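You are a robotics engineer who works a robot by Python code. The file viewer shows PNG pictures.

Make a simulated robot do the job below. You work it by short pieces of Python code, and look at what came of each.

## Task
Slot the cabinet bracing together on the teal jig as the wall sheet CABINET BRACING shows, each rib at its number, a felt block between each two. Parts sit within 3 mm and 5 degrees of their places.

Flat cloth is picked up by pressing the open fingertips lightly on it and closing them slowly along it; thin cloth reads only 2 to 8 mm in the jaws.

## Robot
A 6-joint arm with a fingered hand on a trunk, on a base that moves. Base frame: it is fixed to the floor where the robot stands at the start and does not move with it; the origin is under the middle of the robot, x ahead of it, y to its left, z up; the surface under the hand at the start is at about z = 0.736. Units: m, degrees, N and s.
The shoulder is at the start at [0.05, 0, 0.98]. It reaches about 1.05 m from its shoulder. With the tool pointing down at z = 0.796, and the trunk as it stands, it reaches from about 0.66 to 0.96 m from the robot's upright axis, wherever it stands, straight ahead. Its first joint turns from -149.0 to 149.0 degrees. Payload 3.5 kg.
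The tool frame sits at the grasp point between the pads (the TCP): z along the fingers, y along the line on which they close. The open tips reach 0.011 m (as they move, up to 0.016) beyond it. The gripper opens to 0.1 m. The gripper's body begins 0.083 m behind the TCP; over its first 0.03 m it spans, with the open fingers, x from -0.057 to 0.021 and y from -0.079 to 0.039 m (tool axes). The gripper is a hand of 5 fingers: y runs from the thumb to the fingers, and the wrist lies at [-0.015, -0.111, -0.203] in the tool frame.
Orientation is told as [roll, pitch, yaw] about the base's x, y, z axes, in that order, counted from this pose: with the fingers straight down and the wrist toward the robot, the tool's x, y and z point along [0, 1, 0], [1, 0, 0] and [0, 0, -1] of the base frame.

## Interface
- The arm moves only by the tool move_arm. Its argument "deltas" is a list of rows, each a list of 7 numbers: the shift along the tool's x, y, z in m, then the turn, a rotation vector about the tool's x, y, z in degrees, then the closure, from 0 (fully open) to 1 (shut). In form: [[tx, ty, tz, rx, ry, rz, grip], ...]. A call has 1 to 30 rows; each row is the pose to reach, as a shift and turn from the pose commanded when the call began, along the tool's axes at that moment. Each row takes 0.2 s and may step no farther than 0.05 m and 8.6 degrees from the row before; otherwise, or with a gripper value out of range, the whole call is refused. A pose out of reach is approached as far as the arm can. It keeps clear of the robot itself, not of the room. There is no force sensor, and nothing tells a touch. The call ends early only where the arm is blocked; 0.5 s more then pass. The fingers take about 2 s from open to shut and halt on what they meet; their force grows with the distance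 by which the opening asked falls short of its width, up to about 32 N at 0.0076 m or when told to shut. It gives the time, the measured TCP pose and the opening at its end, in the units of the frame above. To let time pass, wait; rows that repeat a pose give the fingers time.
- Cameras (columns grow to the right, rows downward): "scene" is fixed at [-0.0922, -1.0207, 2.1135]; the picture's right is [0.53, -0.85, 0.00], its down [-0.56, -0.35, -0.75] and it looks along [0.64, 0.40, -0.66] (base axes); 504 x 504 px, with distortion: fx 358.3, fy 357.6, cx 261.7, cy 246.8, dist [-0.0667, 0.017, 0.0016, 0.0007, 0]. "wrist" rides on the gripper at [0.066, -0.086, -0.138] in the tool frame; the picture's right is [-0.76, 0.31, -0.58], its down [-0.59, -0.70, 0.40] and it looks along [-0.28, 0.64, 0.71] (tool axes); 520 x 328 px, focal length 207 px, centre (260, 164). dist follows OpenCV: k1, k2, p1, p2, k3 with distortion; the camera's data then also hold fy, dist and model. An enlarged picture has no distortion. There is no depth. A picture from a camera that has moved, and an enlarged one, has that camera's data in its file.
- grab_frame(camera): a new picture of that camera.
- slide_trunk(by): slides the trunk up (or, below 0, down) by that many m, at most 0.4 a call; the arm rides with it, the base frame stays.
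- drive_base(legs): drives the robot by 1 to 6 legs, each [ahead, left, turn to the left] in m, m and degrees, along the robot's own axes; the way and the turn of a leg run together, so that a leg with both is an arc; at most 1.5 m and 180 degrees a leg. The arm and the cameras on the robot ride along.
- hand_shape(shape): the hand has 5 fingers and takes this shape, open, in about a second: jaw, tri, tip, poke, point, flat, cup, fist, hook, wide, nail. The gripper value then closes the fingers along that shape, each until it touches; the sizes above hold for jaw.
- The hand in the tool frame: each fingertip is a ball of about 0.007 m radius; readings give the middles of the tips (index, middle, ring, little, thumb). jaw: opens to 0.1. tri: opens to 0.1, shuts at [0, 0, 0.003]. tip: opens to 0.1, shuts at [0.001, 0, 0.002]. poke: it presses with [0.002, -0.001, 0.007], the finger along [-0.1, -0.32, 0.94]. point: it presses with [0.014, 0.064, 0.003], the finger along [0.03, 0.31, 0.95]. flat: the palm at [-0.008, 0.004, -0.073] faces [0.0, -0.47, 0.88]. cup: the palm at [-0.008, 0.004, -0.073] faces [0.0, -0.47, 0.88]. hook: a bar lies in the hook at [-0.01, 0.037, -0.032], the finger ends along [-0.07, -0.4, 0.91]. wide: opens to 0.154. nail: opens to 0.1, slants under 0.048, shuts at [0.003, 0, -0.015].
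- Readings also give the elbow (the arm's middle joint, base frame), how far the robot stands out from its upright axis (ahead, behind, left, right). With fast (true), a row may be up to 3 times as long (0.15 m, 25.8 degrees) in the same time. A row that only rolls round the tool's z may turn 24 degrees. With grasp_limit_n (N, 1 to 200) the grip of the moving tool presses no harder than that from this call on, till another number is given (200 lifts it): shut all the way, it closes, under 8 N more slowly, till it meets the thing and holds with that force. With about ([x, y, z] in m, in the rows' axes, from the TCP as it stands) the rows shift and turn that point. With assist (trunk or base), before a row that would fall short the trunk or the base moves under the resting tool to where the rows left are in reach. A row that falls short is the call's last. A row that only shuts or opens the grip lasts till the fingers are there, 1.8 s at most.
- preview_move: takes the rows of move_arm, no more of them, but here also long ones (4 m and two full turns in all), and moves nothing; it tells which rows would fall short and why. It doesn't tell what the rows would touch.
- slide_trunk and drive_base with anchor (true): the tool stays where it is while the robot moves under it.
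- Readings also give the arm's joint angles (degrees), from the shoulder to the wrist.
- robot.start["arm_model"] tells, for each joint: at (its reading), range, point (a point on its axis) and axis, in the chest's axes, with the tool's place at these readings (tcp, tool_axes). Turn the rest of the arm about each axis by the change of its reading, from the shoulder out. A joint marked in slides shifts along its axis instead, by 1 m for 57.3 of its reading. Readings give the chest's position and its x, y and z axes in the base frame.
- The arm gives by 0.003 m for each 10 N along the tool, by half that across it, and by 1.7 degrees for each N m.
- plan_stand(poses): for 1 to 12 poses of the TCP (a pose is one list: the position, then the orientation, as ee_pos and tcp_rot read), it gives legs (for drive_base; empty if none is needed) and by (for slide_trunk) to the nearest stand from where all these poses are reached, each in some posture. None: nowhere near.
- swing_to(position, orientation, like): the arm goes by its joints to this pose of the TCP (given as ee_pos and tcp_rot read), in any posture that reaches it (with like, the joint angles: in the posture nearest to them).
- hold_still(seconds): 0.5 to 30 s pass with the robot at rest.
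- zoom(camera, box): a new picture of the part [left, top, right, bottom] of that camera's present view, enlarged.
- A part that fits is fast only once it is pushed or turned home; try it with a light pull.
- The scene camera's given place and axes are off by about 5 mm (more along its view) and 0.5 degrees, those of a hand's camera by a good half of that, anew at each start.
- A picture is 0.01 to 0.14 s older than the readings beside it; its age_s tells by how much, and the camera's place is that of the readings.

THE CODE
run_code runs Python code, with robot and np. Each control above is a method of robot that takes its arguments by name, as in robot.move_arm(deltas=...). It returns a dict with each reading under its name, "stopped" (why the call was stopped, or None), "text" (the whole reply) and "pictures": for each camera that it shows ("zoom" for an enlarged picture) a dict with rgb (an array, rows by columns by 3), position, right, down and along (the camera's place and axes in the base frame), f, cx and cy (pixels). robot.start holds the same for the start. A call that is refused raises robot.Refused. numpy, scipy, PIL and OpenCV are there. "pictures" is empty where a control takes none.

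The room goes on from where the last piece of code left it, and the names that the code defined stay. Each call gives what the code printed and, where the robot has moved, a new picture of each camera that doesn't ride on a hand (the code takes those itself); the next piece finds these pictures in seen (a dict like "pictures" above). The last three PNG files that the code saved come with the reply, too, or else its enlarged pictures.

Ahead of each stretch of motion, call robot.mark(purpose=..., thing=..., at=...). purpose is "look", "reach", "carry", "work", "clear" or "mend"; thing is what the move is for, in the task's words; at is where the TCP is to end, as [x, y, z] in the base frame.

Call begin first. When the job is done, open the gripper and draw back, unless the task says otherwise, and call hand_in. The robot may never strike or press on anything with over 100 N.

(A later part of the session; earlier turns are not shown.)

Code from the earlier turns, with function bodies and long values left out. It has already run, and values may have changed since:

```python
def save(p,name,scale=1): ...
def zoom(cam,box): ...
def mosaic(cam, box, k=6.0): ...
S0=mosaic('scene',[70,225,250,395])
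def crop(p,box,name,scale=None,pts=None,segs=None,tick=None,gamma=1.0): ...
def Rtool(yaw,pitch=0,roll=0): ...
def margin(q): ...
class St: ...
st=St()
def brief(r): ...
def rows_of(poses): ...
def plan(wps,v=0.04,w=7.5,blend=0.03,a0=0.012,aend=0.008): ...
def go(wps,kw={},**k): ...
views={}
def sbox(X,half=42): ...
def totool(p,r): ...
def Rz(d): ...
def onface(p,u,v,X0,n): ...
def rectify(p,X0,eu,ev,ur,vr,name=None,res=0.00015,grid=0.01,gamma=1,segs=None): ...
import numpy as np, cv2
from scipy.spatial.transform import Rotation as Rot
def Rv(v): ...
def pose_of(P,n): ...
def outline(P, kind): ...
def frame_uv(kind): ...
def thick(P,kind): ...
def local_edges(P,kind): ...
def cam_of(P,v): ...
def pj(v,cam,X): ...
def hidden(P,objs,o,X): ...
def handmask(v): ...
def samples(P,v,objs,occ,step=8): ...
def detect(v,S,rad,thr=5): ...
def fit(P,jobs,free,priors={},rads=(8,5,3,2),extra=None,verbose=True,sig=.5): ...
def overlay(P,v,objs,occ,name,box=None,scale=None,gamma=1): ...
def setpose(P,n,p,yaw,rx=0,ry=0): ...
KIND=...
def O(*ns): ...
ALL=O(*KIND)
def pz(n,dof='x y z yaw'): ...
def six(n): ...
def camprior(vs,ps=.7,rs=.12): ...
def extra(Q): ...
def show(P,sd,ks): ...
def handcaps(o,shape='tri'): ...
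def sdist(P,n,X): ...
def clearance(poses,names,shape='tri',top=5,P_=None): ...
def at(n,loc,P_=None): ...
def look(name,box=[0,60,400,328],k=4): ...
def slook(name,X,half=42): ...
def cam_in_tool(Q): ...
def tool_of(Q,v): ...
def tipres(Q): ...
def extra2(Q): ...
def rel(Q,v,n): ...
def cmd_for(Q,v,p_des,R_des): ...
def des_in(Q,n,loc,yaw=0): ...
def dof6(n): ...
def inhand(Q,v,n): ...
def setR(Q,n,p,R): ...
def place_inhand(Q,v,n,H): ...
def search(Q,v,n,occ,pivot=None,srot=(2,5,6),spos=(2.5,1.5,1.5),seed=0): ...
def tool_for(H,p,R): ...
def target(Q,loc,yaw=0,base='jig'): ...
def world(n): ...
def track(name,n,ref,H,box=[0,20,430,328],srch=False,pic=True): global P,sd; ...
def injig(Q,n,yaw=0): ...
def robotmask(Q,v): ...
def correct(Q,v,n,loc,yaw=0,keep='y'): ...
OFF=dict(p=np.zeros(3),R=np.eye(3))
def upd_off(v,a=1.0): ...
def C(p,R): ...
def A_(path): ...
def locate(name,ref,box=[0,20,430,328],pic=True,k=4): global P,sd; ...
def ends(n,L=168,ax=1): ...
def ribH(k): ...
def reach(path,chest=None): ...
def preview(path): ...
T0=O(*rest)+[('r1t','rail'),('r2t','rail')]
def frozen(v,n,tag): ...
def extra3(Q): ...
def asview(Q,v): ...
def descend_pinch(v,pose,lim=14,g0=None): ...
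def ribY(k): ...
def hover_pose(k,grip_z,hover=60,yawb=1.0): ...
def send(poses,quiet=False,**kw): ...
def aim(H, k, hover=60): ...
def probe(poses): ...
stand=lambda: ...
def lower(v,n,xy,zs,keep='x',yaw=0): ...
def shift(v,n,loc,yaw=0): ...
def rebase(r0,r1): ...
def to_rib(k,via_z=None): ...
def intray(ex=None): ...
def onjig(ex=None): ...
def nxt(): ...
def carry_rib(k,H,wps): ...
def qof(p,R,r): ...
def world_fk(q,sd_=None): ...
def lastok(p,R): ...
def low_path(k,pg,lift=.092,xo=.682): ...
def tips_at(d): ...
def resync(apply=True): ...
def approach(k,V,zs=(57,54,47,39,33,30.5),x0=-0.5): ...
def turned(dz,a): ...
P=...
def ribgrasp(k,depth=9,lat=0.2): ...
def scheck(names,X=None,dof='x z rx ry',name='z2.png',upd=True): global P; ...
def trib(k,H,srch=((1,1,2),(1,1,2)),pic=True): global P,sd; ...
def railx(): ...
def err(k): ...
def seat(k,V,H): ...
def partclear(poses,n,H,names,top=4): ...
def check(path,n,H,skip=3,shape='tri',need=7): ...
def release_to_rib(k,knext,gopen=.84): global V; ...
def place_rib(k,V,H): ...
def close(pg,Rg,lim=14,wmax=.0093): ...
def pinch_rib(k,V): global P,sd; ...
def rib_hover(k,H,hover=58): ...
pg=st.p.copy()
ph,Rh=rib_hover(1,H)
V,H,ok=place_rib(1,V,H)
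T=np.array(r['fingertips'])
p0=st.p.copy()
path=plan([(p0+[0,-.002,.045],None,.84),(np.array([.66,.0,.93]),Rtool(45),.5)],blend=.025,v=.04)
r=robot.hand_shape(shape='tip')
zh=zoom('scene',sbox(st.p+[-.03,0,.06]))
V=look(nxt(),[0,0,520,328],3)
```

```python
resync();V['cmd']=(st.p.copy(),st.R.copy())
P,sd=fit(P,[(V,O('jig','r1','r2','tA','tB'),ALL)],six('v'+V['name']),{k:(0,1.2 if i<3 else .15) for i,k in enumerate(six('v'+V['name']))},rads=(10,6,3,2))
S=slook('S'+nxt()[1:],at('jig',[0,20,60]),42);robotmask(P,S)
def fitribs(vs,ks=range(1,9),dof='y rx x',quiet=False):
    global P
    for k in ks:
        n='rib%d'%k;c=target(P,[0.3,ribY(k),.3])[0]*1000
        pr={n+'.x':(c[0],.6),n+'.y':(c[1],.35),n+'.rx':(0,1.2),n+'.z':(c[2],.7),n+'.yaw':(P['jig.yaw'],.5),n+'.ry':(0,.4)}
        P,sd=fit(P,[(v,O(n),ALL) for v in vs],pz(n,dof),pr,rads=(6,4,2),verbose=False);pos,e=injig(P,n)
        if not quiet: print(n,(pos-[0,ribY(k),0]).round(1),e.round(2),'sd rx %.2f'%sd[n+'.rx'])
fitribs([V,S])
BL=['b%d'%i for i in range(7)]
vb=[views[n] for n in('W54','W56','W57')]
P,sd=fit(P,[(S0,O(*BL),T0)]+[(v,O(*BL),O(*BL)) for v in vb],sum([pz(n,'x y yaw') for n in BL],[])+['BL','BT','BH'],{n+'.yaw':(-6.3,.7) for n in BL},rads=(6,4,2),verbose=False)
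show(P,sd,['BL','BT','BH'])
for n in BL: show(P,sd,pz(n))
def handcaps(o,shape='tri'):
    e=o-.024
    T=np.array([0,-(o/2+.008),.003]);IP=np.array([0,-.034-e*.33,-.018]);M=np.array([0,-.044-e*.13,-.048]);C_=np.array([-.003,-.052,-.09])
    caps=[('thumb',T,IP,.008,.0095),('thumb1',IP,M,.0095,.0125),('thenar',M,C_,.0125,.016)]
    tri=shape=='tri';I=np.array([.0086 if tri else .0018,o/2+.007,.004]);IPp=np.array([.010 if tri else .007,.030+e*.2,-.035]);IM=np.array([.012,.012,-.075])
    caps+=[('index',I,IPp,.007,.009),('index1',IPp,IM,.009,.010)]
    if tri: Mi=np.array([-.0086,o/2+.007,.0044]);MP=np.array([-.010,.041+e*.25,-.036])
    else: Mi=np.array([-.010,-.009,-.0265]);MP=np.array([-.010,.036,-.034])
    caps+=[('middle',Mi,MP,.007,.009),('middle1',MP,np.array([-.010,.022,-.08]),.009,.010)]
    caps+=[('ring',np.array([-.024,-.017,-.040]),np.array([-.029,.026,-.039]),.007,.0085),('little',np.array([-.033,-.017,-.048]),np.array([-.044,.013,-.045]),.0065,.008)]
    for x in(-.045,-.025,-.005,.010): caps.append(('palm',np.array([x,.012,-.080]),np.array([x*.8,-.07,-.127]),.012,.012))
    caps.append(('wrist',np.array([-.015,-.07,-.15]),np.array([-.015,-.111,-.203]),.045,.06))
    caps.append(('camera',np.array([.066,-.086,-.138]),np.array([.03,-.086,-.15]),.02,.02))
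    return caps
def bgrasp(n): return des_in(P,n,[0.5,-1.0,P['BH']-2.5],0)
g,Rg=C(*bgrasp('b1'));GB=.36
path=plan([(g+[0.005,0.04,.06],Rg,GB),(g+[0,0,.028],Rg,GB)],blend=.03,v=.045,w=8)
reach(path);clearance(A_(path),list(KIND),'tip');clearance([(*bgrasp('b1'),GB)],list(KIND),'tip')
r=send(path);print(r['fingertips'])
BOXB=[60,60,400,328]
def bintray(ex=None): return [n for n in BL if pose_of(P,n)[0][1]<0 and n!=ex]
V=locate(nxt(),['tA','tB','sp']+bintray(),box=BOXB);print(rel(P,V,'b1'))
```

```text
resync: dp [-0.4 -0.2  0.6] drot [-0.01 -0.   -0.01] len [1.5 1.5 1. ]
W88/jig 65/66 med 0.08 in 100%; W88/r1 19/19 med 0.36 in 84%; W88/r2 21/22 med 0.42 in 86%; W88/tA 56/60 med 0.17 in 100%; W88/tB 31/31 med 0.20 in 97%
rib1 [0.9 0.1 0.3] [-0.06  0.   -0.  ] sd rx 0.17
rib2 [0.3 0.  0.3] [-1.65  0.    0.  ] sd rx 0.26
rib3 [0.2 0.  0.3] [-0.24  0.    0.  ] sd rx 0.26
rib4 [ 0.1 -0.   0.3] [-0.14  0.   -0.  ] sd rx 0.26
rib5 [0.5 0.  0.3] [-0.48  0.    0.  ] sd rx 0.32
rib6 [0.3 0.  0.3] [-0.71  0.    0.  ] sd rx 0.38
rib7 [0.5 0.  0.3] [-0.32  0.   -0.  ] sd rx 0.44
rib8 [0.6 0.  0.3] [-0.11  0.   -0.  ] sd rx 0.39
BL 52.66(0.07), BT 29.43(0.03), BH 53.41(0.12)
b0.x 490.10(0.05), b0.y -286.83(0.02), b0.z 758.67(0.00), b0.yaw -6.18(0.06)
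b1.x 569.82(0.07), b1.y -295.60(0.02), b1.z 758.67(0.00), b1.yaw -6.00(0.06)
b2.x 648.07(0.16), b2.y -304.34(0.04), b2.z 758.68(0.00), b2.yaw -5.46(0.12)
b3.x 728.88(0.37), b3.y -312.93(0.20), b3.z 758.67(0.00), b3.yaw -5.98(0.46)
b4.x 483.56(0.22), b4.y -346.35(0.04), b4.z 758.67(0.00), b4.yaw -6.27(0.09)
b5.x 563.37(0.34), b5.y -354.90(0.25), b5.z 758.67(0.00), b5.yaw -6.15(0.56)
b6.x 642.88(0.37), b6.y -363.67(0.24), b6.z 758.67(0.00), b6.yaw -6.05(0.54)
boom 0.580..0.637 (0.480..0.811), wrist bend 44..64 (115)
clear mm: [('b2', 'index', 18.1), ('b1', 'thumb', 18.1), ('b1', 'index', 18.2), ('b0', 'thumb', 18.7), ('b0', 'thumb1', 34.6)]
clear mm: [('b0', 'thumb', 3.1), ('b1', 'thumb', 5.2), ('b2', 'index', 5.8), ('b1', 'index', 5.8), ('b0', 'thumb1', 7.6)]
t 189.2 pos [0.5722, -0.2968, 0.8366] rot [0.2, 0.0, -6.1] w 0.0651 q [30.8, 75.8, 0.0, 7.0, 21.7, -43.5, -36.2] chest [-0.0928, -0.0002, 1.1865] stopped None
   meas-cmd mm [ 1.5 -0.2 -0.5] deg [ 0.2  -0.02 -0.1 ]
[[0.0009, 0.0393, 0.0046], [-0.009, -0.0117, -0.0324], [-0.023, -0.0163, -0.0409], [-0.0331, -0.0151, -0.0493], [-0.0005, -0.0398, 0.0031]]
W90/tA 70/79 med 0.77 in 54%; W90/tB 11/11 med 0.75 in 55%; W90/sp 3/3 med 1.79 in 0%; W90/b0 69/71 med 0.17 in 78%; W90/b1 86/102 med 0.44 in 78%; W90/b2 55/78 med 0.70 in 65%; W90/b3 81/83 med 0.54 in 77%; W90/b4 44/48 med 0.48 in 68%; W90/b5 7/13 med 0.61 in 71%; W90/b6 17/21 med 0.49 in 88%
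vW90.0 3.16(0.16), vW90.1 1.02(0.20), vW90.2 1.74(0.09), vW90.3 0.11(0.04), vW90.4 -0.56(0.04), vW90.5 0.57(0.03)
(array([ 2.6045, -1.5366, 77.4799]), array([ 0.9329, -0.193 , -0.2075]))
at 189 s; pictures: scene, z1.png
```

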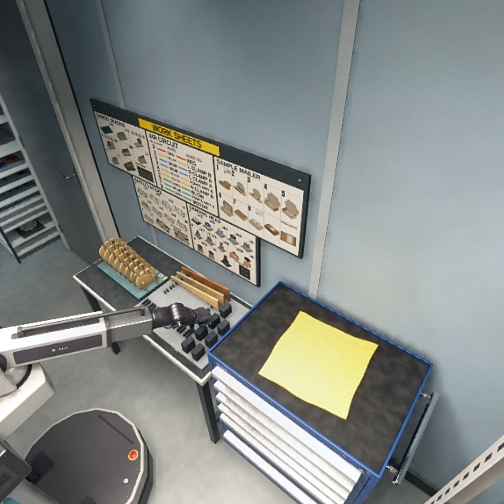

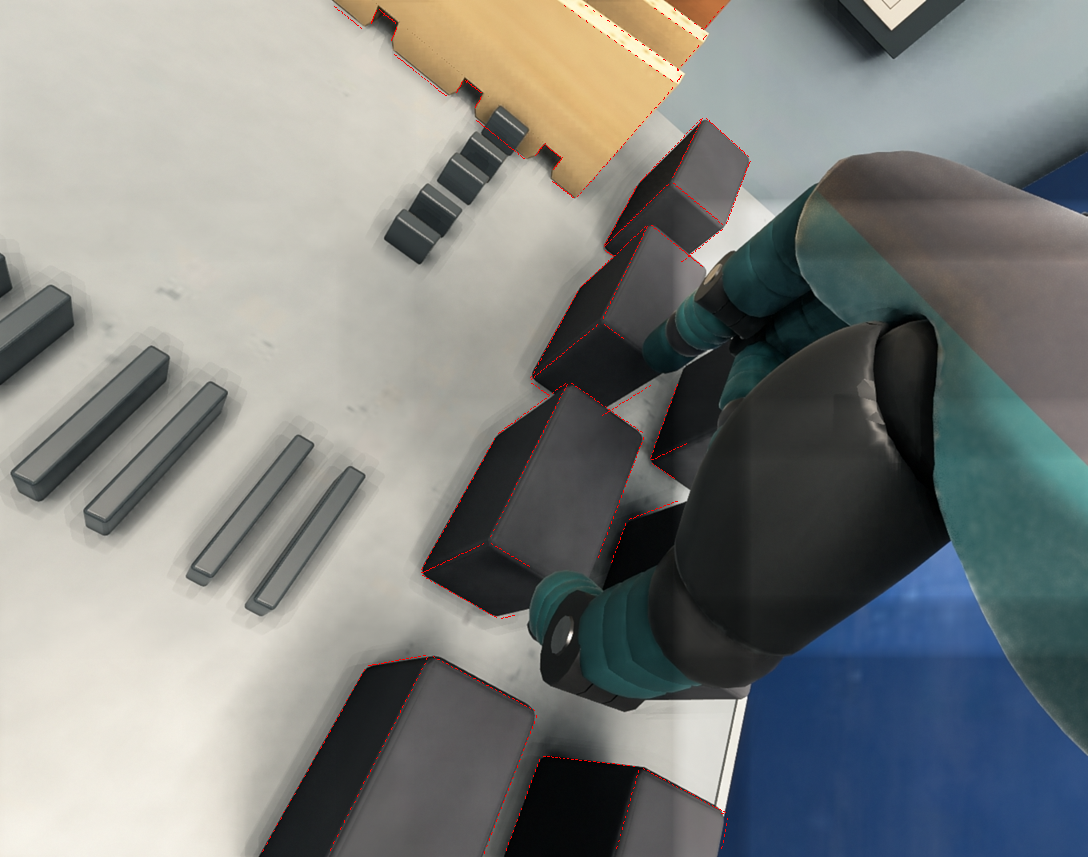

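```python
import inspect
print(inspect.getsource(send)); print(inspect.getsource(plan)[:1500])
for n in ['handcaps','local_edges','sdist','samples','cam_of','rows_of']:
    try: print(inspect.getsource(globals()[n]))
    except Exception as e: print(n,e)
print({k:round(v,2) for k,v in P.items() if '.' not in k})
f=robot.grab_frame(camera='scene')['pictures']['scene']
from PIL import Image
Image.fromarray(f['rgb']).resize((1008,1008),Image.LANCZOS).save('s.png')
overlay(P,V,O(*BL,'tA'),ALL,'z1.png',box=[0,0,V['rgb'].shape[1],V['rgb'].shape[0]],scale=.8)
print(st.r['text'])
```

```text
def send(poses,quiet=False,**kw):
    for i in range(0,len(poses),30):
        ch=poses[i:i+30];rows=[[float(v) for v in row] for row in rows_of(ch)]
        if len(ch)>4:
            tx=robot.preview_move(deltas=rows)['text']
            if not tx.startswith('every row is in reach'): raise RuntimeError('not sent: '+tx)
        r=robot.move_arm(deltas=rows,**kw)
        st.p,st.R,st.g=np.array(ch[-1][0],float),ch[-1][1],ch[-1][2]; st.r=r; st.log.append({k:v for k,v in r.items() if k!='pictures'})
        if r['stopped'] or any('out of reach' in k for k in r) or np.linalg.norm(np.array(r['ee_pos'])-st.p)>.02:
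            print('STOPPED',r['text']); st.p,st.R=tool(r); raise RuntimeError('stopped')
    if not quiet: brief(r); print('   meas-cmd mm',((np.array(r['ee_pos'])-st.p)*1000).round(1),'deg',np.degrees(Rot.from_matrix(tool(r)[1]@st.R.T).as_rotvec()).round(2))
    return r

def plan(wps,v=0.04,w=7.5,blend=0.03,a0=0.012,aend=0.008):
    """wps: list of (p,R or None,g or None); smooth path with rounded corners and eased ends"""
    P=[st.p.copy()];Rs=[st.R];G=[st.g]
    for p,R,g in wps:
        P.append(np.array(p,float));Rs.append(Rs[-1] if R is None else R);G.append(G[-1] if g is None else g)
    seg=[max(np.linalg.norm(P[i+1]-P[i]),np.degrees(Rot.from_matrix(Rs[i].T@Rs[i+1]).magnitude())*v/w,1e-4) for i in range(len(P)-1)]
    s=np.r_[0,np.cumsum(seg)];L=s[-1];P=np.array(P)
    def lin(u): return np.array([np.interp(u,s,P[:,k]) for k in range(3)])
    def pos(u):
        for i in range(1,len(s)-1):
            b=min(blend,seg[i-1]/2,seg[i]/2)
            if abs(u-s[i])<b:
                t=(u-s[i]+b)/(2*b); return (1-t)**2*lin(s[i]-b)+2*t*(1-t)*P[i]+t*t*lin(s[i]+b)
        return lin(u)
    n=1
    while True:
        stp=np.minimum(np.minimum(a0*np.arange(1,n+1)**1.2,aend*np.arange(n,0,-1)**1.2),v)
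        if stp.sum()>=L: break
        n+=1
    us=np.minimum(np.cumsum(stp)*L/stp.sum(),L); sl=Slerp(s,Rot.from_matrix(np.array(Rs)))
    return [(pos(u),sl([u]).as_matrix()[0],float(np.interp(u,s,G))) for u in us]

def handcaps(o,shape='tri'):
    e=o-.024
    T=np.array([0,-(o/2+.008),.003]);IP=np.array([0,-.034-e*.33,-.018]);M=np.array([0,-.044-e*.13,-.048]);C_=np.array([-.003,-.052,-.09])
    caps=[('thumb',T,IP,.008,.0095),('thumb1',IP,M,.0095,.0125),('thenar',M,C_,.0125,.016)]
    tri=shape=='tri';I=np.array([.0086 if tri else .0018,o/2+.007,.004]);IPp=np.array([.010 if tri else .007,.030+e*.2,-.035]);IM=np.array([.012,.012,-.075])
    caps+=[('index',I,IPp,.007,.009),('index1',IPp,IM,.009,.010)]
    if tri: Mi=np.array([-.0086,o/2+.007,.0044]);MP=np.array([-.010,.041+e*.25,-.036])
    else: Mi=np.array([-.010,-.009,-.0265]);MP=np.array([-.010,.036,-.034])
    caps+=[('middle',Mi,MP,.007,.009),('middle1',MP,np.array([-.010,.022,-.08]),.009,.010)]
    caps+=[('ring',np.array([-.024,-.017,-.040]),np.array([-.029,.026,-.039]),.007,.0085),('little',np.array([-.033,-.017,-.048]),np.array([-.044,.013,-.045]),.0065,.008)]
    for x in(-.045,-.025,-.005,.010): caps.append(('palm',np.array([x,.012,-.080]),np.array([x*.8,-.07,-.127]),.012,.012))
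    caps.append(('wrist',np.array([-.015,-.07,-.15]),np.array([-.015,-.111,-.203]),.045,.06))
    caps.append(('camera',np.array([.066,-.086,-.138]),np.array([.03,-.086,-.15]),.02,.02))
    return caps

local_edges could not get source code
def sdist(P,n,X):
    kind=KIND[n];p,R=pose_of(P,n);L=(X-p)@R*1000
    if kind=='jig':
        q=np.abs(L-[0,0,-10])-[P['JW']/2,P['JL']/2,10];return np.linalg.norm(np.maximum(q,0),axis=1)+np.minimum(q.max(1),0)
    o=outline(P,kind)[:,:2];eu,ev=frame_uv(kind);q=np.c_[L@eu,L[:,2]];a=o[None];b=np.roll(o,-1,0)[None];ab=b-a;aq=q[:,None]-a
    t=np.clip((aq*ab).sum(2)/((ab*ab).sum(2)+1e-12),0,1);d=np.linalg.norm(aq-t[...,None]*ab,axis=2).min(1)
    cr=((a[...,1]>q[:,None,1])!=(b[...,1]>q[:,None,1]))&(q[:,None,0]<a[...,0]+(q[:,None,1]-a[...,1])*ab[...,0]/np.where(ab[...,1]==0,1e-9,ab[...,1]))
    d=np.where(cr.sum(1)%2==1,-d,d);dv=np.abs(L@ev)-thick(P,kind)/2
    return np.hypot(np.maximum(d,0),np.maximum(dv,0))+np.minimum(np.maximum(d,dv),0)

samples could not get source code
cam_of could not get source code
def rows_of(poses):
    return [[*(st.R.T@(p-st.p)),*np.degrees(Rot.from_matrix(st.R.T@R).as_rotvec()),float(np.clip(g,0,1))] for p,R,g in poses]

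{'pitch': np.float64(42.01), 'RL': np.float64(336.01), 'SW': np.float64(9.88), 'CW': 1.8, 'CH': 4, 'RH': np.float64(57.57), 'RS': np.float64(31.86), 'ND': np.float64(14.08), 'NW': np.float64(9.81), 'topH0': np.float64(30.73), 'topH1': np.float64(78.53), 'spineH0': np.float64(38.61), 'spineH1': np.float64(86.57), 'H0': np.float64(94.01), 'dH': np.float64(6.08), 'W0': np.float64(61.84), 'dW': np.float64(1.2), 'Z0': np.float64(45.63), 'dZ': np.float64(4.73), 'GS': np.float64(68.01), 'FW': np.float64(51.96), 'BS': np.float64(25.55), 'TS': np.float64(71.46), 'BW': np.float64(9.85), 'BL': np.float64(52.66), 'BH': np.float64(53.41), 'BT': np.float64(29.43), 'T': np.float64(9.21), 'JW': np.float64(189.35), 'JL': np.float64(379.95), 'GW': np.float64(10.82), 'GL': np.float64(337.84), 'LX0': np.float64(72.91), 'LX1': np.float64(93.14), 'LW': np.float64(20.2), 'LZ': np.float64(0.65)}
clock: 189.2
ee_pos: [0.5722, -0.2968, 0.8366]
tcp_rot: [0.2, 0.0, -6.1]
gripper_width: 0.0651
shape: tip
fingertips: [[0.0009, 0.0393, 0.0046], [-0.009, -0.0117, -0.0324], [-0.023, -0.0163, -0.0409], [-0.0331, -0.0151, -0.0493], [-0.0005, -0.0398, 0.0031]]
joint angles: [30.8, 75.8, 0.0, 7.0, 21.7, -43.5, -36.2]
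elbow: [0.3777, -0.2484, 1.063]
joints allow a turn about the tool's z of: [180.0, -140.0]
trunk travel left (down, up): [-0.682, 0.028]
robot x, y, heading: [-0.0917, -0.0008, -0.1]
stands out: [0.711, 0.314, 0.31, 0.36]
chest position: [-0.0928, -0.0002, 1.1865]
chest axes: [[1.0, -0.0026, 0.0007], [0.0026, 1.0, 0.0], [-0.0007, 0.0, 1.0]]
at 189 s; pictures: s.png, z1.png
```

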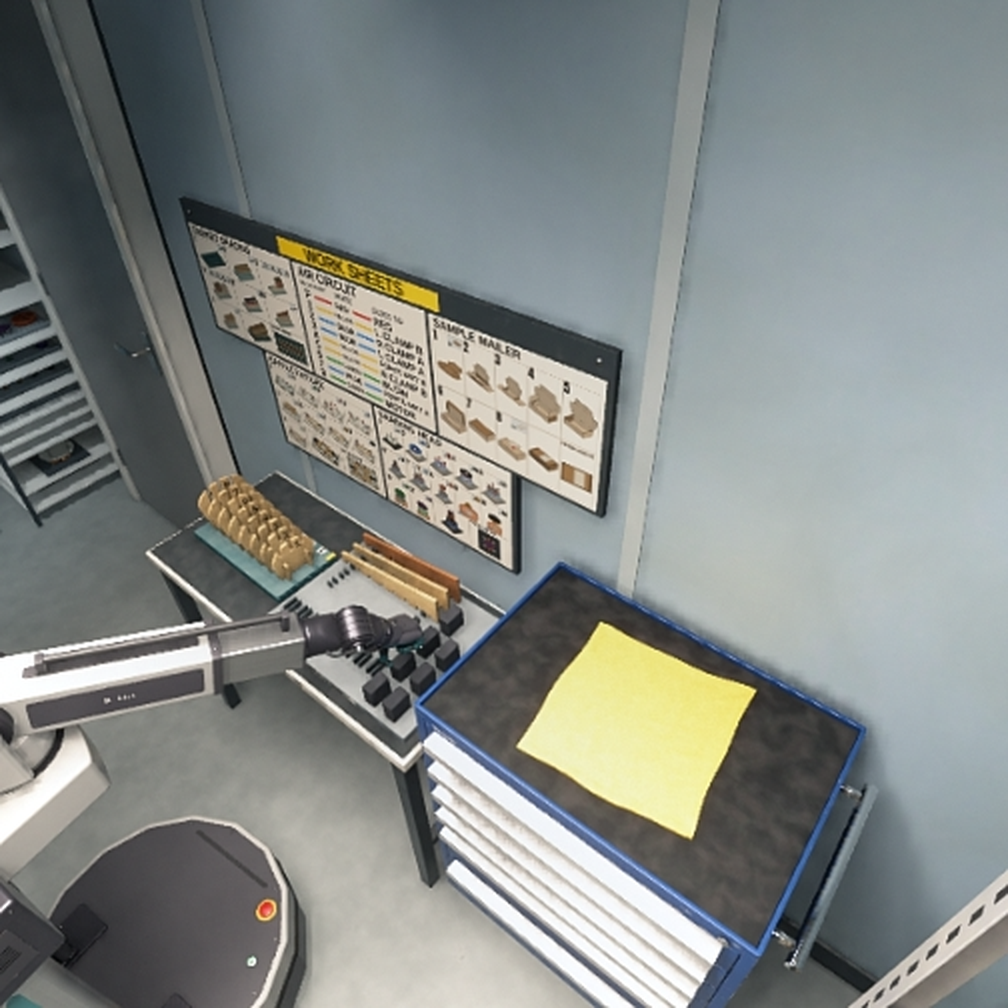

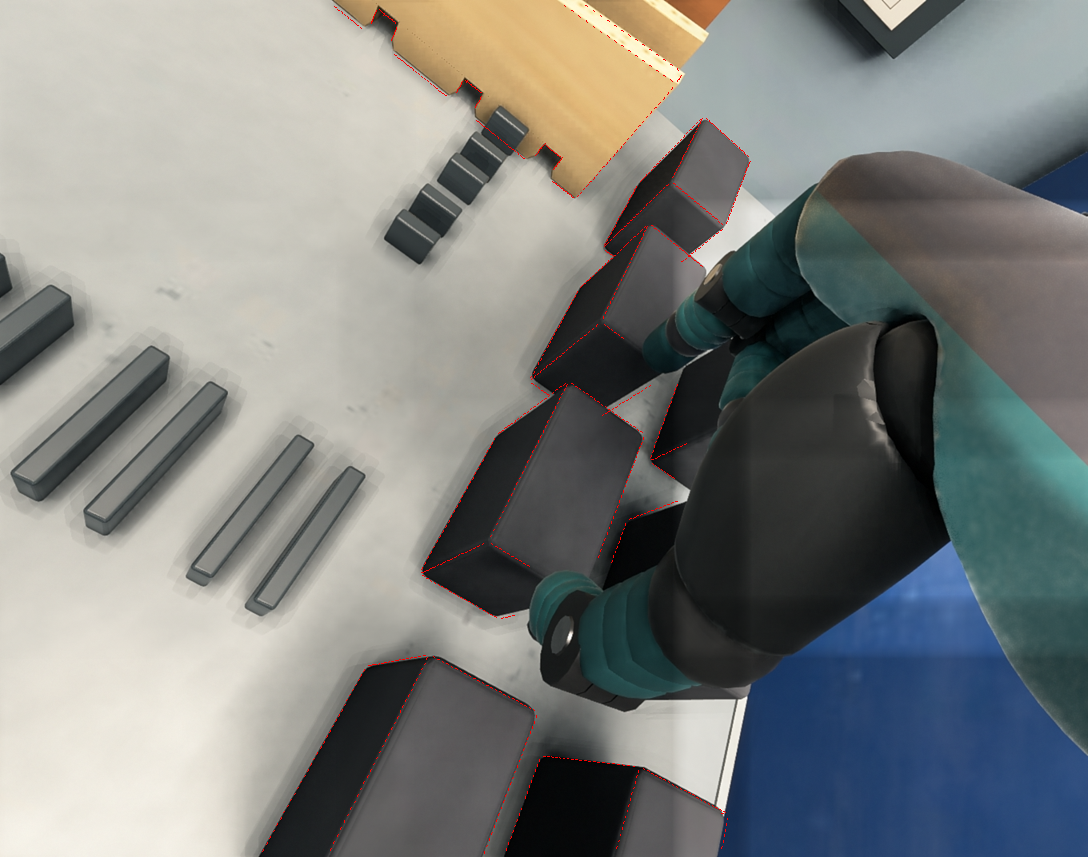

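```python
m=mosaic('scene',[90,108,162,188])
Image.fromarray(m['rgb']).resize((m['rgb'].shape[1]*1100//m['rgb'].shape[0],1100),Image.LANCZOS).save('s.png')
print({k:round(v,2) for k,v in P.items() if k.startswith('vW90')})
print(rel(P,V,'b1'))
pa,Ra=tool_of(P,V);print(pa,V['cmd'][0],V['r']['ee_pos'])
print(OFF)
for b in BL: print(b,[round(P[b+'.'+k],1) for k in 'x y z yaw rx ry'.split()])
```

```text
{'vW90.0': np.float64(3.16), 'vW90.1': np.float64(1.02), 'vW90.2': np.float64(1.74), 'vW90.3': np.float64(0.11), 'vW90.4': np.float64(-0.56), 'vW90.5': np.float64(0.57)}
(array([ 2.6045, -1.5366, 77.4799]), array([ 0.9329, -0.193 , -0.2075]))
[ 0.5723 -0.2974  0.8361] [ 0.5707 -0.2966  0.8371] [0.5722, -0.2968, 0.8366]
{'p': array([ 0.0005,  0.    , -0.0005]), 'R': array([[1., 0., 0.],
       [0., 1., 0.],
       [0., 0., 1.]])}
b0 [np.float64(490.1), np.float64(-286.8), np.float64(758.7), np.float64(-6.2), 0, 0]
b1 [np.float64(569.8), np.float64(-295.6), np.float64(758.7), np.float64(-6.0), 0, 0]
b2 [np.float64(648.1), np.float64(-304.3), np.float64(758.7), np.float64(-5.5), 0, 0]
b3 [np.float64(728.9), np.float64(-312.9), np.float64(758.7), np.float64(-6.0), 0, 0]
b4 [np.float64(483.6), np.float64(-346.4), np.float64(758.7), np.float64(-6.3), 0, 0]
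b5 [np.float64(563.4), np.float64(-354.9), np.float64(758.7), np.float64(-6.2), 0, 0]
b6 [np.float64(642.9), np.float64(-363.7), np.float64(758.7), np.float64(-6.0), 0, 0]
at 189 s; pictures: s.png
```

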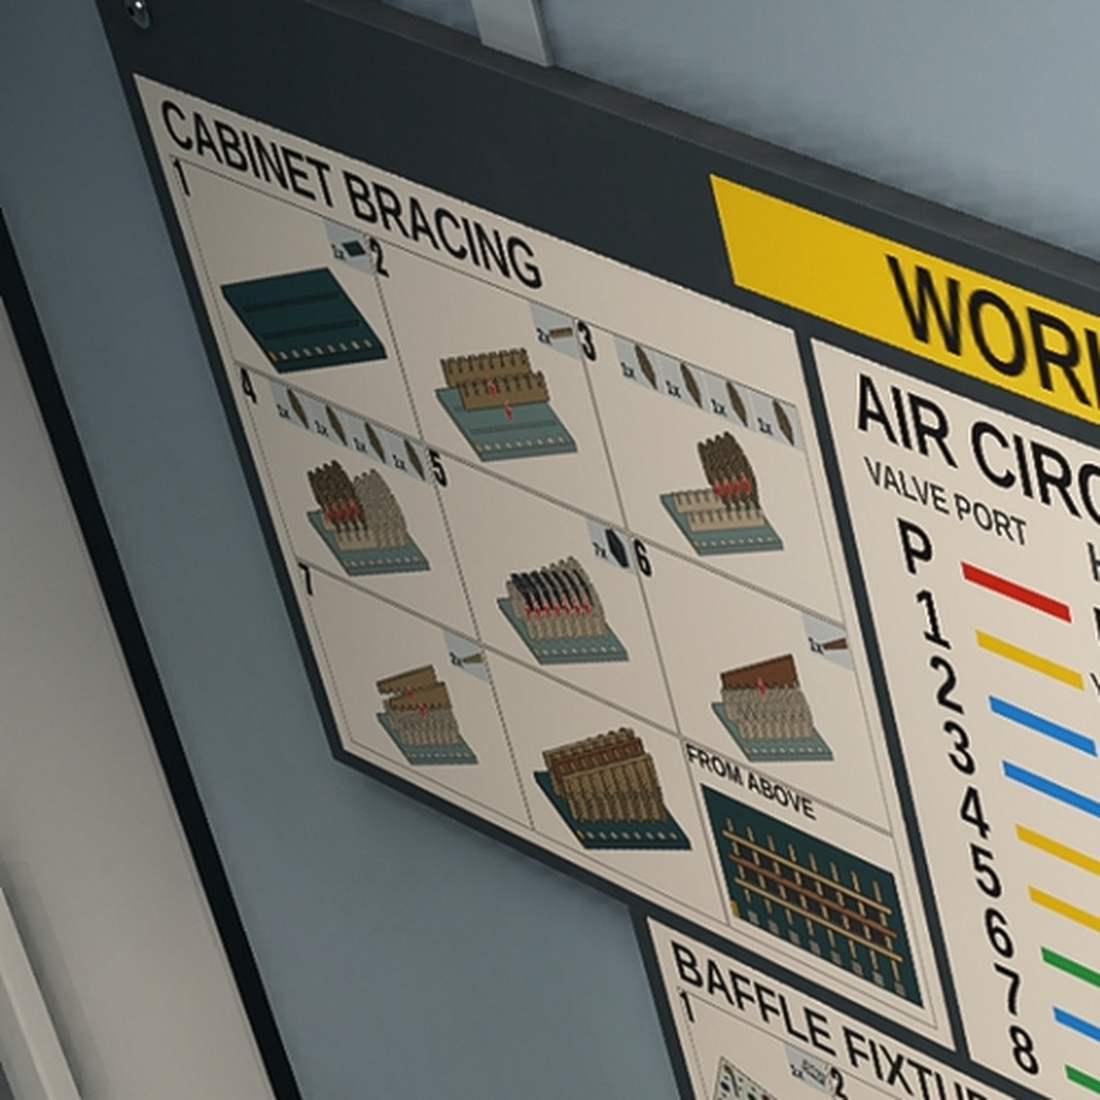

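```python
pose=bgrasp('b1');pg,Rg=cmd_for(P,V,*pose)
print(pg-st.p,np.degrees(Rot.from_matrix(Rg@st.R.T).as_rotvec()))
Rg=st.R
robot.mark(purpose='reach',thing='felt block',at=[float(x) for x in pose[0]])
path=plan([(np.r_[pg[:2],st.p[2]-.010],Rg,None),(pg,Rg,None)],v=.015,a0=.008,aend=.005,blend=.005)
r=send(path)
r=close(pg,Rg,lim=8,wmax=.055)
V=look(nxt(),[0,20,430,328])
overlay(P,V,O(*BL,'tA'),ALL,'z1.png',box=[0,0,V['rgb'].shape[1],V['rgb'].shape[0]],scale=.8)
```

```text
[-0.002   0.0008 -0.0266] [-0.9071  0.2911  0.2059]
t 190.4 pos [0.5707, -0.2954, 0.8106] rot [0.2, 0.0, -6.1] w 0.0651 q [30.7, 73.4, 0.0, 7.3, 22.7, -41.3, -37.5] chest [-0.0928, -0.0002, 1.1865] stopped None
   meas-cmd mm [2.  0.5 0.1] deg [ 0.2  -0.02 -0.1 ]
closed 0.0489 [[-0.0006, 0.0297, 0.0041], [-0.0084, -0.0168, -0.0438], [-0.0228, -0.0196, -0.0518], [-0.0316, -0.0165, -0.0615], [0.0006, -0.0334, 0.0036]]
at 192 s; pictures: scene, z1.png
```

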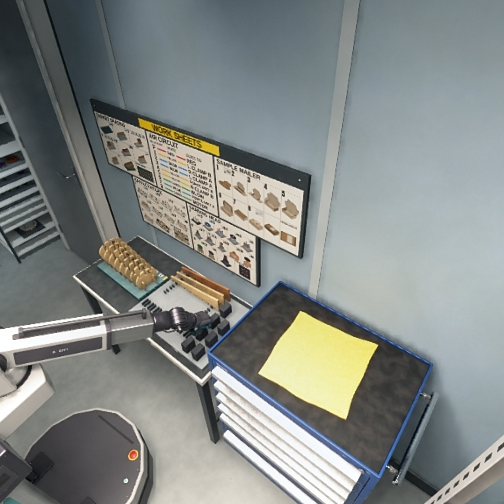

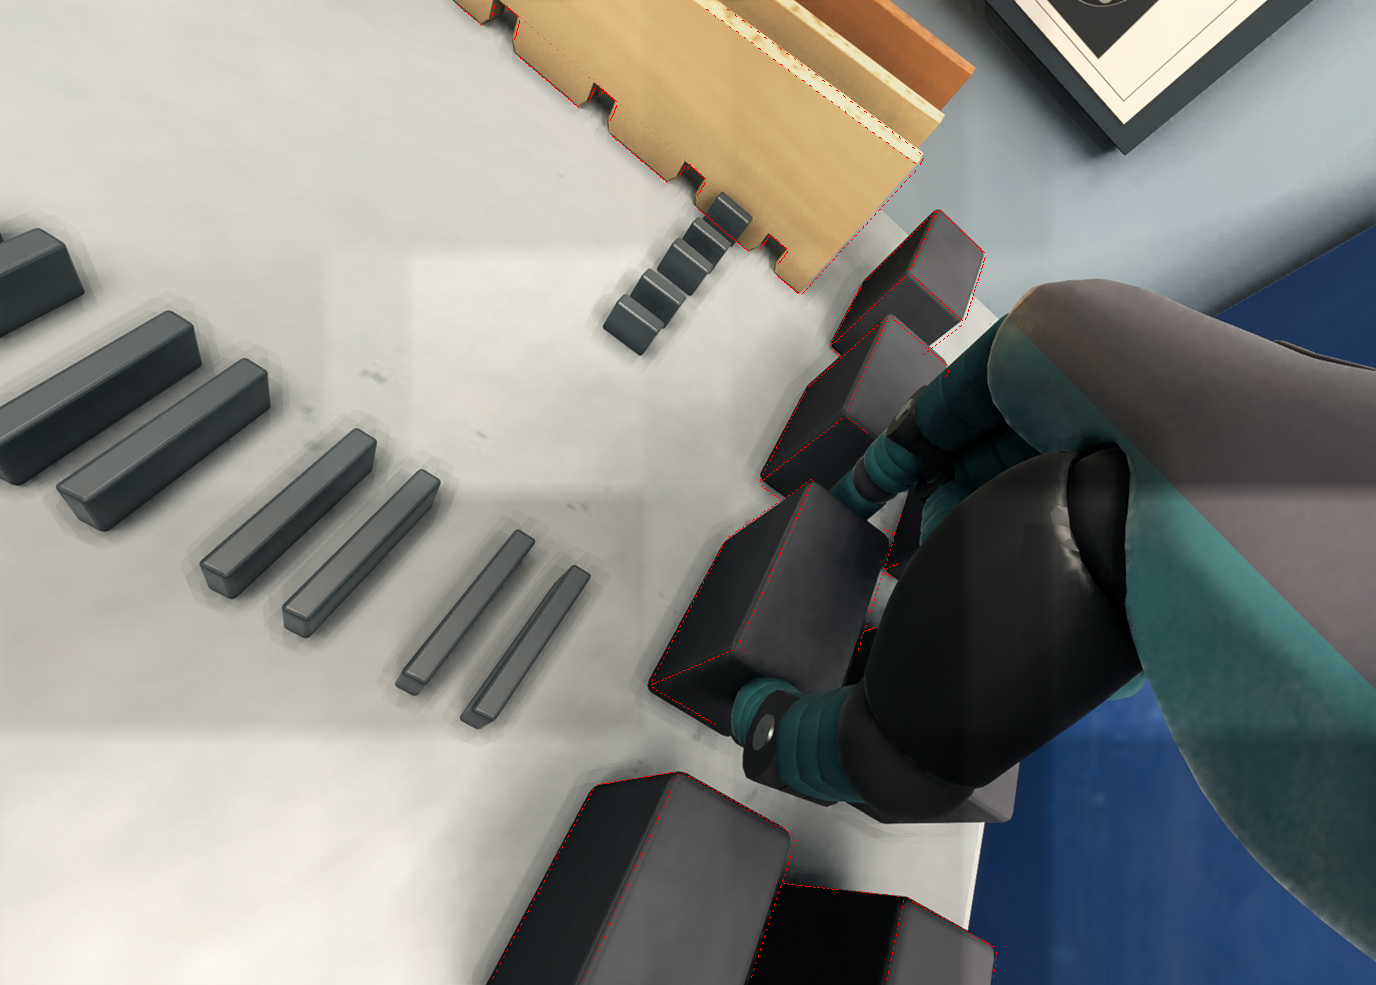

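```python
nm=V['name']
P,sd=fit(P,[(V,O('tA','tB','b0','b2','b3'),ALL)],six('v'+nm),{k:(0,1.5 if i<3 else .2) for i,k in enumerate(six('v'+nm))},rads=(8,4,2));show(P,sd,six('v'+nm))
P,sd=fit(P,[(V,O('b1'),ALL)],dof6('b1'),{k:(P[k],2) for k in dof6('b1')},rads=(6,4,2,2));show(P,sd,dof6('b1'))
print(rel(P,V,'b1'));H=inhand(P,V,'b1')
overlay(P,V,O('b1'),ALL,'z1.png')
gapY=lambda k:(k-4)*P['pitch']
for k in range(1,9): print(k,ribH(k),injig(P,'rib%d'%k))
print(injig(P,'r1'),injig(P,'r2'))
print(outline(P,'rib1').round(1).tolist())
```

```text
W91/tA 115/121 med 0.42 in 88%; W91/tB 26/26 med 0.55 in 77%; W91/b0 67/76 med 0.33 in 70%; W91/b2 60/76 med 0.69 in 60%; W91/b3 81/84 med 1.11 in 43%
vW91.0 0.15(0.13), vW91.1 1.02(0.24), vW91.2 0.77(0.15), vW91.3 0.10(0.05), vW91.4 0.05(0.04), vW91.5 0.12(0.02)
W91/b1 74/90 med 0.25 in 93%
b1.x 568.96(0.16), b1.y -296.14(0.12), b1.z 756.10(0.36), b1.yaw -6.44(0.15), b1.rx 0.41(0.11), b1.ry 0.37(0.26)
(array([ 1.2087,  1.4069, 54.645 ]), array([-0.2021, -0.6533,  0.1827]))
1 100.08622274748967 (array([   0.9394, -146.8742,    0.3   ]), array([-0.0607,  0.    , -0.    ]))
2 106.16614916609711 (array([   0.2618, -104.971 ,    0.3   ]), array([-1.6522,  0.    ,  0.    ]))
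3 112.24607558470456 (array([  0.1521, -62.9696,   0.3   ]), array([-0.2416,  0.    ,  0.    ]))
4 118.32600200331201 (array([  0.0582, -21.0109,   0.3   ]), array([-0.1362,  0.    , -0.    ]))
5 124.40592842191946 (array([ 0.5184, 21.0399,  0.3   ]), array([-0.4845,  0.    ,  0.    ]))
6 130.48585484052688 (array([ 0.261 , 63.0222,  0.3   ]), array([-0.7106,  0.    ,  0.    ]))
7 136.56578125913435 (array([  0.4864, 105.0188,   0.3   ]), array([-0.3196,  0.    , -0.    ]))
8 142.6457076777418 (array([  0.6382, 147.0212,   0.3   ]), array([-0.107,  0.   , -0.   ]))
(array([34.0698, -0.3782, -7.8005]), array([0.0178, 0.    , 0.1556])) (array([-33.7,   0. ,  -7.7]), array([0., 0., 0.]))
[[27.3, 0.0, 0.0], [29.1, 4.0, 1.0], [29.1, 25.5, 1.0], [38.9, 25.5, 1.0], [38.9, 4.0, 0.0], [40.7, 0.0, 1.0], [52.0, 0.0, 1.0], [63.0, 50.4, 0.0], [61.1, 62.4, 0.0], [56.7, 72.0, 0.0], [49.2, 81.5, 0.0], [40.7, 88.3, 0.0], [38.9, 84.3, 1.0], [38.9, 71.5, 1.0], [29.1, 71.5, 1.0], [29.1, 91.2, 0.0], [27.3, 95.2, 0.4], [6.7, 99.8, 0.0], [4.9, 95.8, 1.0], [4.9, 71.5, 1.0], [-4.9, 71.5, 1.0], [-4.9, 95.8, 0.0], [-6.7, 99.8, 0.4], [-27.3, 95.2, 0.0], [-29.1, 91.2, 1.0], [-29.1, 71.5, 1.0], [-38.9, 71.5, 1.0], [-38.9, 84.3, 0.0], [-40.7, 88.3, 0.0], [-49.2, 81.5, 0.0], [-56.7, 72.0, 0.0], [-61.1, 62.4, 0.0], [-63.0, 50.4, 1.0], [-52.0, 0.0, 1.0], [-40.7, 0.0, 0.0], [-38.9, 4.0, 1.0], [-38.9, 25.5, 1.0], [-29.1, 25.5, 1.0], [-29.1, 4.0, 0.0], [-27.3, 0.0, 1.0]]
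at 192 s; pictures: z1.png
```

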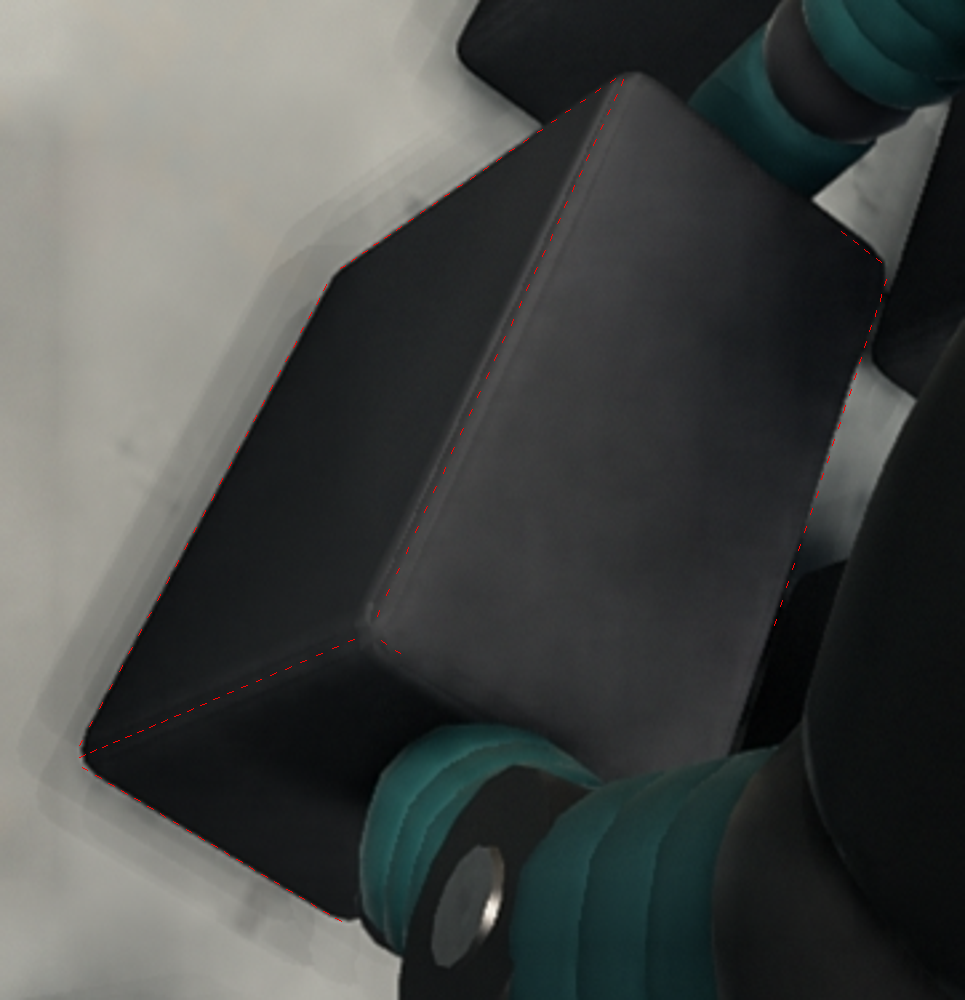

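```python
from scipy.ndimage import map_coordinates
from scipy.optimize import least_squares
P.setdefault('bL',53.0);P.setdefault('bT',30.0);P.setdefault('bH',54.0);P.setdefault('bR',2.0)
def bedge(Q,n,c,ax,s1,s2,sol):
    p,R=pose_of(Q,n);h=np.array([Q['bL'],Q['bT'],Q['bH']])/2000;r=Q['bR']/1000;cl=R.T@(c-p)-[0,0,h[2]]
    i,j=[k for k in range(3) if k!=ax];X=np.zeros(3);X[i]=s1*(h[i]-r);X[j]=s2*(h[j]-r)
    w=cl-X;a=np.arctan2(w[j],w[i])+sol*np.arccos(np.clip(r/np.hypot(w[i],w[j]),-1,1));m=np.zeros(3);m[i]=np.cos(a);m[j]=np.sin(a)
    e=np.zeros(3);e[ax]=h[ax]-r;Y=X+r*m+[0,0,h[2]]
    return p+R@(Y-e),p+R@(Y+e),R@m,(m[i]*s1>=0 and m[j]*s2>=0)
def bpoints(Q,v,n,rad,occ,N=16):
    cam=cam_of(Q,v);I=v.setdefault('gray',cv2.GaussianBlur(v['rgb'].astype(np.float32).max(2),(0,0),1.0));mk=handmask(v);out=[];Hh,Ww=I.shape
    for ax in range(3):
      for s1 in(-1,1):
        for s2 in(-1,1):
          for sol in(-1,1):
            A,B,m,ok=bedge(Q,n,cam[0],ax,s1,s2,sol)
            if not ok: continue
            X=A+(B-A)*np.linspace(.05,.95,N)[:,None];u=pj(v,cam,X);d=u[-1]-u[0];d/=np.linalg.norm(d);nn=np.array([-d[1],d[0]])
            if (pj(v,cam,X[:1]+m*.001)[0]-u[0])@nn<0: nn=-nn
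            vis=np.ones(N,bool);dr=cam[0]-X;dr/=np.linalg.norm(dr,axis=1)[:,None];Z=(X[:,None]+dr[:,None]*np.arange(.001,.16,.002)[None,:,None])
            for o in occ:
                if o!=n and o!='jig' and np.linalg.norm(pose_of(Q,o)[0]-A)<.25: vis&=sdist(Q,o,Z.reshape(-1,3)).reshape(N,-1).min(1)>0.6
            pts=[]
            for x,ok in zip(u,vis):
                if not ok or not(rad+3<x[0]<Ww-rad-3 and rad+3<x[1]<Hh-rad-3) or mk[int(x[1]),int(x[0])]: continue
                t=np.arange(-rad-2,rad+2.01,.25);pr=np.mean([map_coordinates(I,[x[1]+t*nn[1]+k*d[1],x[0]+t*nn[0]+k*d[0]],order=1) for k in(-2,0,2)],0)
                g=(pr[8:]-pr[:-8])/2;tt=t[4:-4];k=np.argmax(g)
                if g[k]<3 or k in(0,len(g)-1): continue
                w=np.clip(g-g[k]*.5,0,None)*(abs(tt-tt[k])<2.5);pts.append(x+nn*(w@tt/w.sum()))
            if len(pts)>1: out.append(((ax,s1,s2,sol),np.array(pts),nn))
    return out
def bfit(Q,jobs,free,priors={},rads=(10,5,3),occ=None,quiet=False):
    Q=dict(Q);occ=list(KIND) if occ is None else occ
    for rad in rads:
        D=[(v,n,bpoints(Q,v,n,rad,occ)) for v,n in jobs]
        def f(x,pri=True):
            Z=dict(Q);Z.update(zip(free,x));res=[]
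            for v,n,es in D:
                cam=cam_of(Z,v)
                for key,pts,nn in es:
                    A,B,m,ok=bedge(Z,n,cam[0],*key);u=pj(v,cam,np.array([A,B]));d=u[1]-u[0];d/=np.linalg.norm(d);q=np.array([-d[1],d[0]]);q*=np.sign(q@nn)
                    res.append((pts-u[0])@q)
            res=np.concatenate(res)
            if not pri: return res
            res=np.sign(res)*np.sqrt(np.log1p((res/(rad/6))**2))*(rad/6)/.5
            return np.r_[res,[(Z[k]-m_)/s_ for k,(m_,s_) in priors.items()]]
        s=least_squares(f,[Q.get(k,0.) for k in free],diff_step=None,x_scale=1.);Q.update(zip(free,s.x))
    r=f(s.x,False);sd=dict(zip(free,np.sqrt(np.diag(np.linalg.pinv(s.jac.T@s.jac)))))
    if not quiet: print('bfit n',len(r),'edges',[len(e) for *_,e in D],'med %.2f in %.0f%%'%(np.median(abs(r)),100*np.mean(abs(r)<1)))
    return Q,sd
def bover(Q,v,ns,name='z1.png',box=None):
    cam=cam_of(Q,v);segs=[];U=[]
    for n in ns:
        for ax in range(3):
          for s1 in(-1,1):
            for s2 in(-1,1):
              for sol in(-1,1):
                A,B,m,ok=bedge(Q,n,cam[0],ax,s1,s2,sol)
                if ok:
                    u=pj(v,cam,A+(B-A)*np.linspace(0,1,40)[:,None]);U.append(u);segs+=[(u[i],u[i+1]) for i in range(0,39,2)]
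    U=np.concatenate(U)
    if box is None: box=[max(U[:,0].min()-80,0),max(U[:,1].min()-80,0),min(U[:,0].max()+80,v['rgb'].shape[1]),min(U[:,1].max()+80,v['rgb'].shape[0])]
    crop(v,box,name,segs=segs,tick=0)
for b in BL: P[b+'.z']=758.7;P[b+'.rx']=0.;P[b+'.ry']=0.
print(list(views)[-6:])
v0=views['W90'];v1=views['W91']
Q=dict(P);Q['b1o.x']=0
jobs=[(v0,b) for b in('b0','b2','b3','b4')]+[(v1,b) for b in('b0','b1','b2','b3','b4')]
free=['bL','bT','bH','bR']+[b+'.'+k for b in('b0','b1','b2','b3','b4') for k in('x','y','yaw')]+six('vW90')
Q,sd=bfit(P,jobs,free,{**{k:(P[k],2) for k in free}},rads=(12,6,3));show(Q,sd,free)
bover(Q,v1,['b0','b1','b2','b3'])
```

```text
['W86', 'W87', 'W88', 'S89', 'W90', 'W91']
bfit n 446 edges [4, 5, 6, 3, 3, 5, 4, 6, 2] med 0.06 in 99%
bL 53.27(0.13), bT 29.48(0.07), bH 54.51(0.07), bR 2.27(0.13), b0.x 490.16(0.05), b0.y -286.18(0.03), b0.yaw -6.33(0.07), b1.x 568.07(0.05), b1.y -294.78(0.03), b1.yaw -6.58(0.10), b2.x 648.80(0.06), b2.y -303.71(0.03), b2.yaw -6.32(0.09), b3.x 728.37(0.11), b3.y -312.51(0.04), b3.yaw -6.31(0.07), b4.x 483.57(0.05), b4.y -345.65(0.08), b4.yaw -6.22(0.12), vW90.0 0.06(0.20), vW90.1 0.05(0.18), vW90.2 1.23(0.08), vW90.3 -0.09(0.04), vW90.4 0.11(0.04), vW90.5 0.12(0.04)
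at 192 s; pictures: z1.png
```

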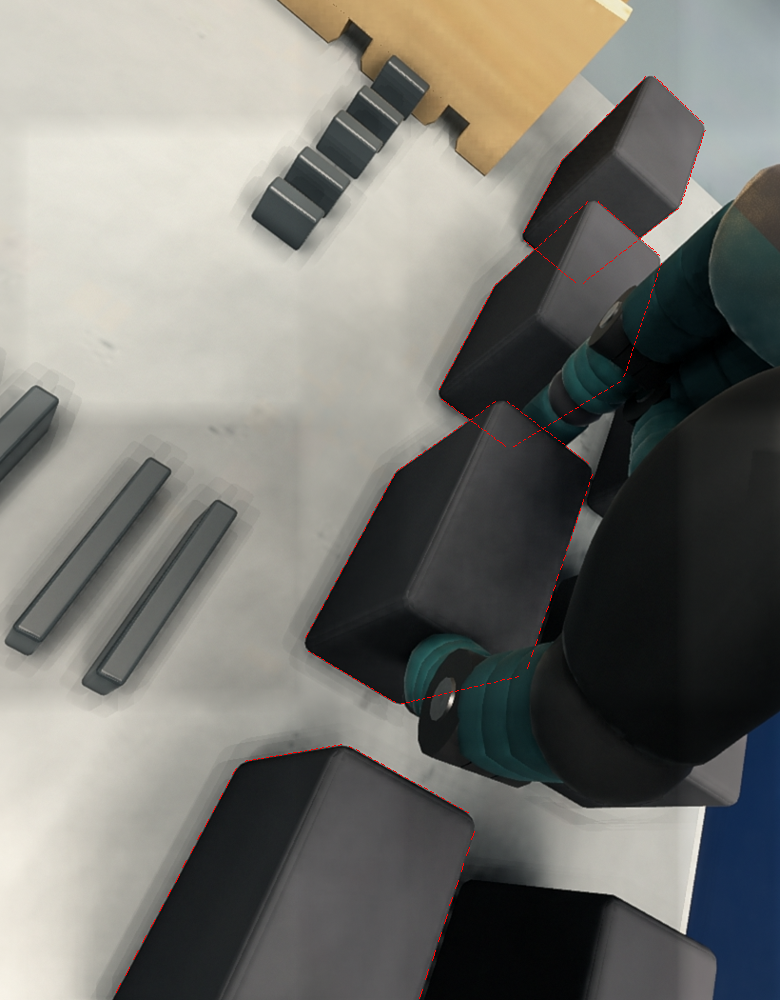

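```python
P=Q
P['BL'],P['BT'],P['BH']=P['bL'],P['bT'],P['bH']
print(rel(P,V,'b1'));H=inhand(P,V,'b1')
def bhover(k,H,dz=5):
    p,R=target(P,[0.2,gapY(k),ribH(k+1)+dz]);return C(*tool_for(H,p,R))
def bcarry(n,k,H,dz=5):
    ph,Rh=bhover(k,H,dz);p0=st.p.copy()
    Yj=pose_of(P,'jig')[1][:,1]
    pm=target(P,[0,-175,0])[0];pm[2]=ph[2]+.008-.004*(k-1)*0
    return plan([(p0+[0,0,.045],None,None),(pm,Rh,None),(ph+[0,0,.008],Rh,None),(ph,Rh,None)],v=.045,blend=.04),ph
path,ph=bcarry('b1',1,H)
check(path,'b1',H,skip=2,shape='tip',need=4)
```

```text
(array([ 2.5974, -0.2244, 52.0451]), array([ 0.2056, -0.2879,  0.3216]))
15 rows
boom 0.563..0.632 (0.480..0.811), wrist bend 42..51 (115)
part clear mm: [('rib2', 7.1), ('rib1', 11.2), ('b2', 26.6), ('b0', 28.0)]
clear mm: [('rib2', 'index', 49.0), ('rib2', 'thumb', 49.4), ('rib1', 'thumb', 54.1), ('rib1', 'index', 54.8), ('b2', 'index', 59.3)]
at 192 s; pictures: none, as the robot has not moved
```

```python
robot.mark(purpose='carry',thing='felt block',at=[float(x) for x in tool_for(H,*target(P,[0,gapY(1),22]))[0]])
r=send(path)
def btrack(n,k,H,refs=None,box=[0,20,430,328]):
    global P,V
    V=look(nxt(),box);nm=V['name'];place_inhand(P,V,n,H)
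    refs=refs or ['jig','r1','r2']+['rib%d'%j for j in range(1,9)]
    P,sd=fit(P,[(V,O(*refs),ALL)],six('v'+nm),{k_:(0,1.5 if i<3 else .25) for i,k_ in enumerate(six('v'+nm))},rads=(12,8,4,2),verbose=False);show(P,sd,six('v'+nm))
    place_inhand(P,V,n,H)
    P,sd=bfit(P,[(V,n)],dof6(n),{k_:(P[k_],3) for k_ in dof6(n)},rads=(20,10,5,3));show(P,sd,dof6(n))
    print('tool in block',*rel(P,V,n));pos,e=injig(P,n);print('block in gap',(pos-[0,gapY(k),0]).round(1),e.round(2))
    fitribs([V],[j for j in (k,k+1)],dof='y rx')
    overlay(P,V,O(*refs),ALL,'z2.png',box=[0,0,V['rgb'].shape[1],V['rgb'].shape[0]],scale=.8);bover(P,V,[n])
    return inhand(P,V,n)
H=btrack('b1',1,H)
```

```text
t 196.3 pos [0.678, 0.165, 0.9229] rot [0.2, -0.2, -6.9] w 0.0486 q [-15.0, 84.4, 0.0, 8.7, -16.6, -50.5, 28.6] chest [-0.0917, 0.0007, 1.1868] stopped None
   meas-cmd mm [-0.3  1.6  0.2] deg [0.01 0.09 0.05]
vW92.0 -1.78(0.10), vW92.1 -0.32(0.12), vW92.2 0.08(0.07), vW92.3 -0.02(0.02), vW92.4 0.24(0.02), vW92.5 -0.05(0.02)
bfit n 56 edges [5] med 0.10 in 100%
b1.x 675.63(0.06), b1.y 165.26(0.05), b1.z 871.51(0.19), b1.yaw -7.17(0.11), b1.rx -0.83(0.13), b1.ry -0.65(0.34)
tool in block [ 3.0217 -0.3188 51.9254] [0.7859 0.2245 0.1824]
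block in gap [  0.4   1.3 111.5] [-0.83 -0.65  0.1 ]
rib1 [0.9 0.1 0.3] [-0.08  0.    0.  ] sd rx 0.12
rib2 [ 0.4 -1.3  0.3] [-2.37  0.    0.  ] sd rx 0.06
at 196 s; pictures: scene, z2.png, z1.png
```

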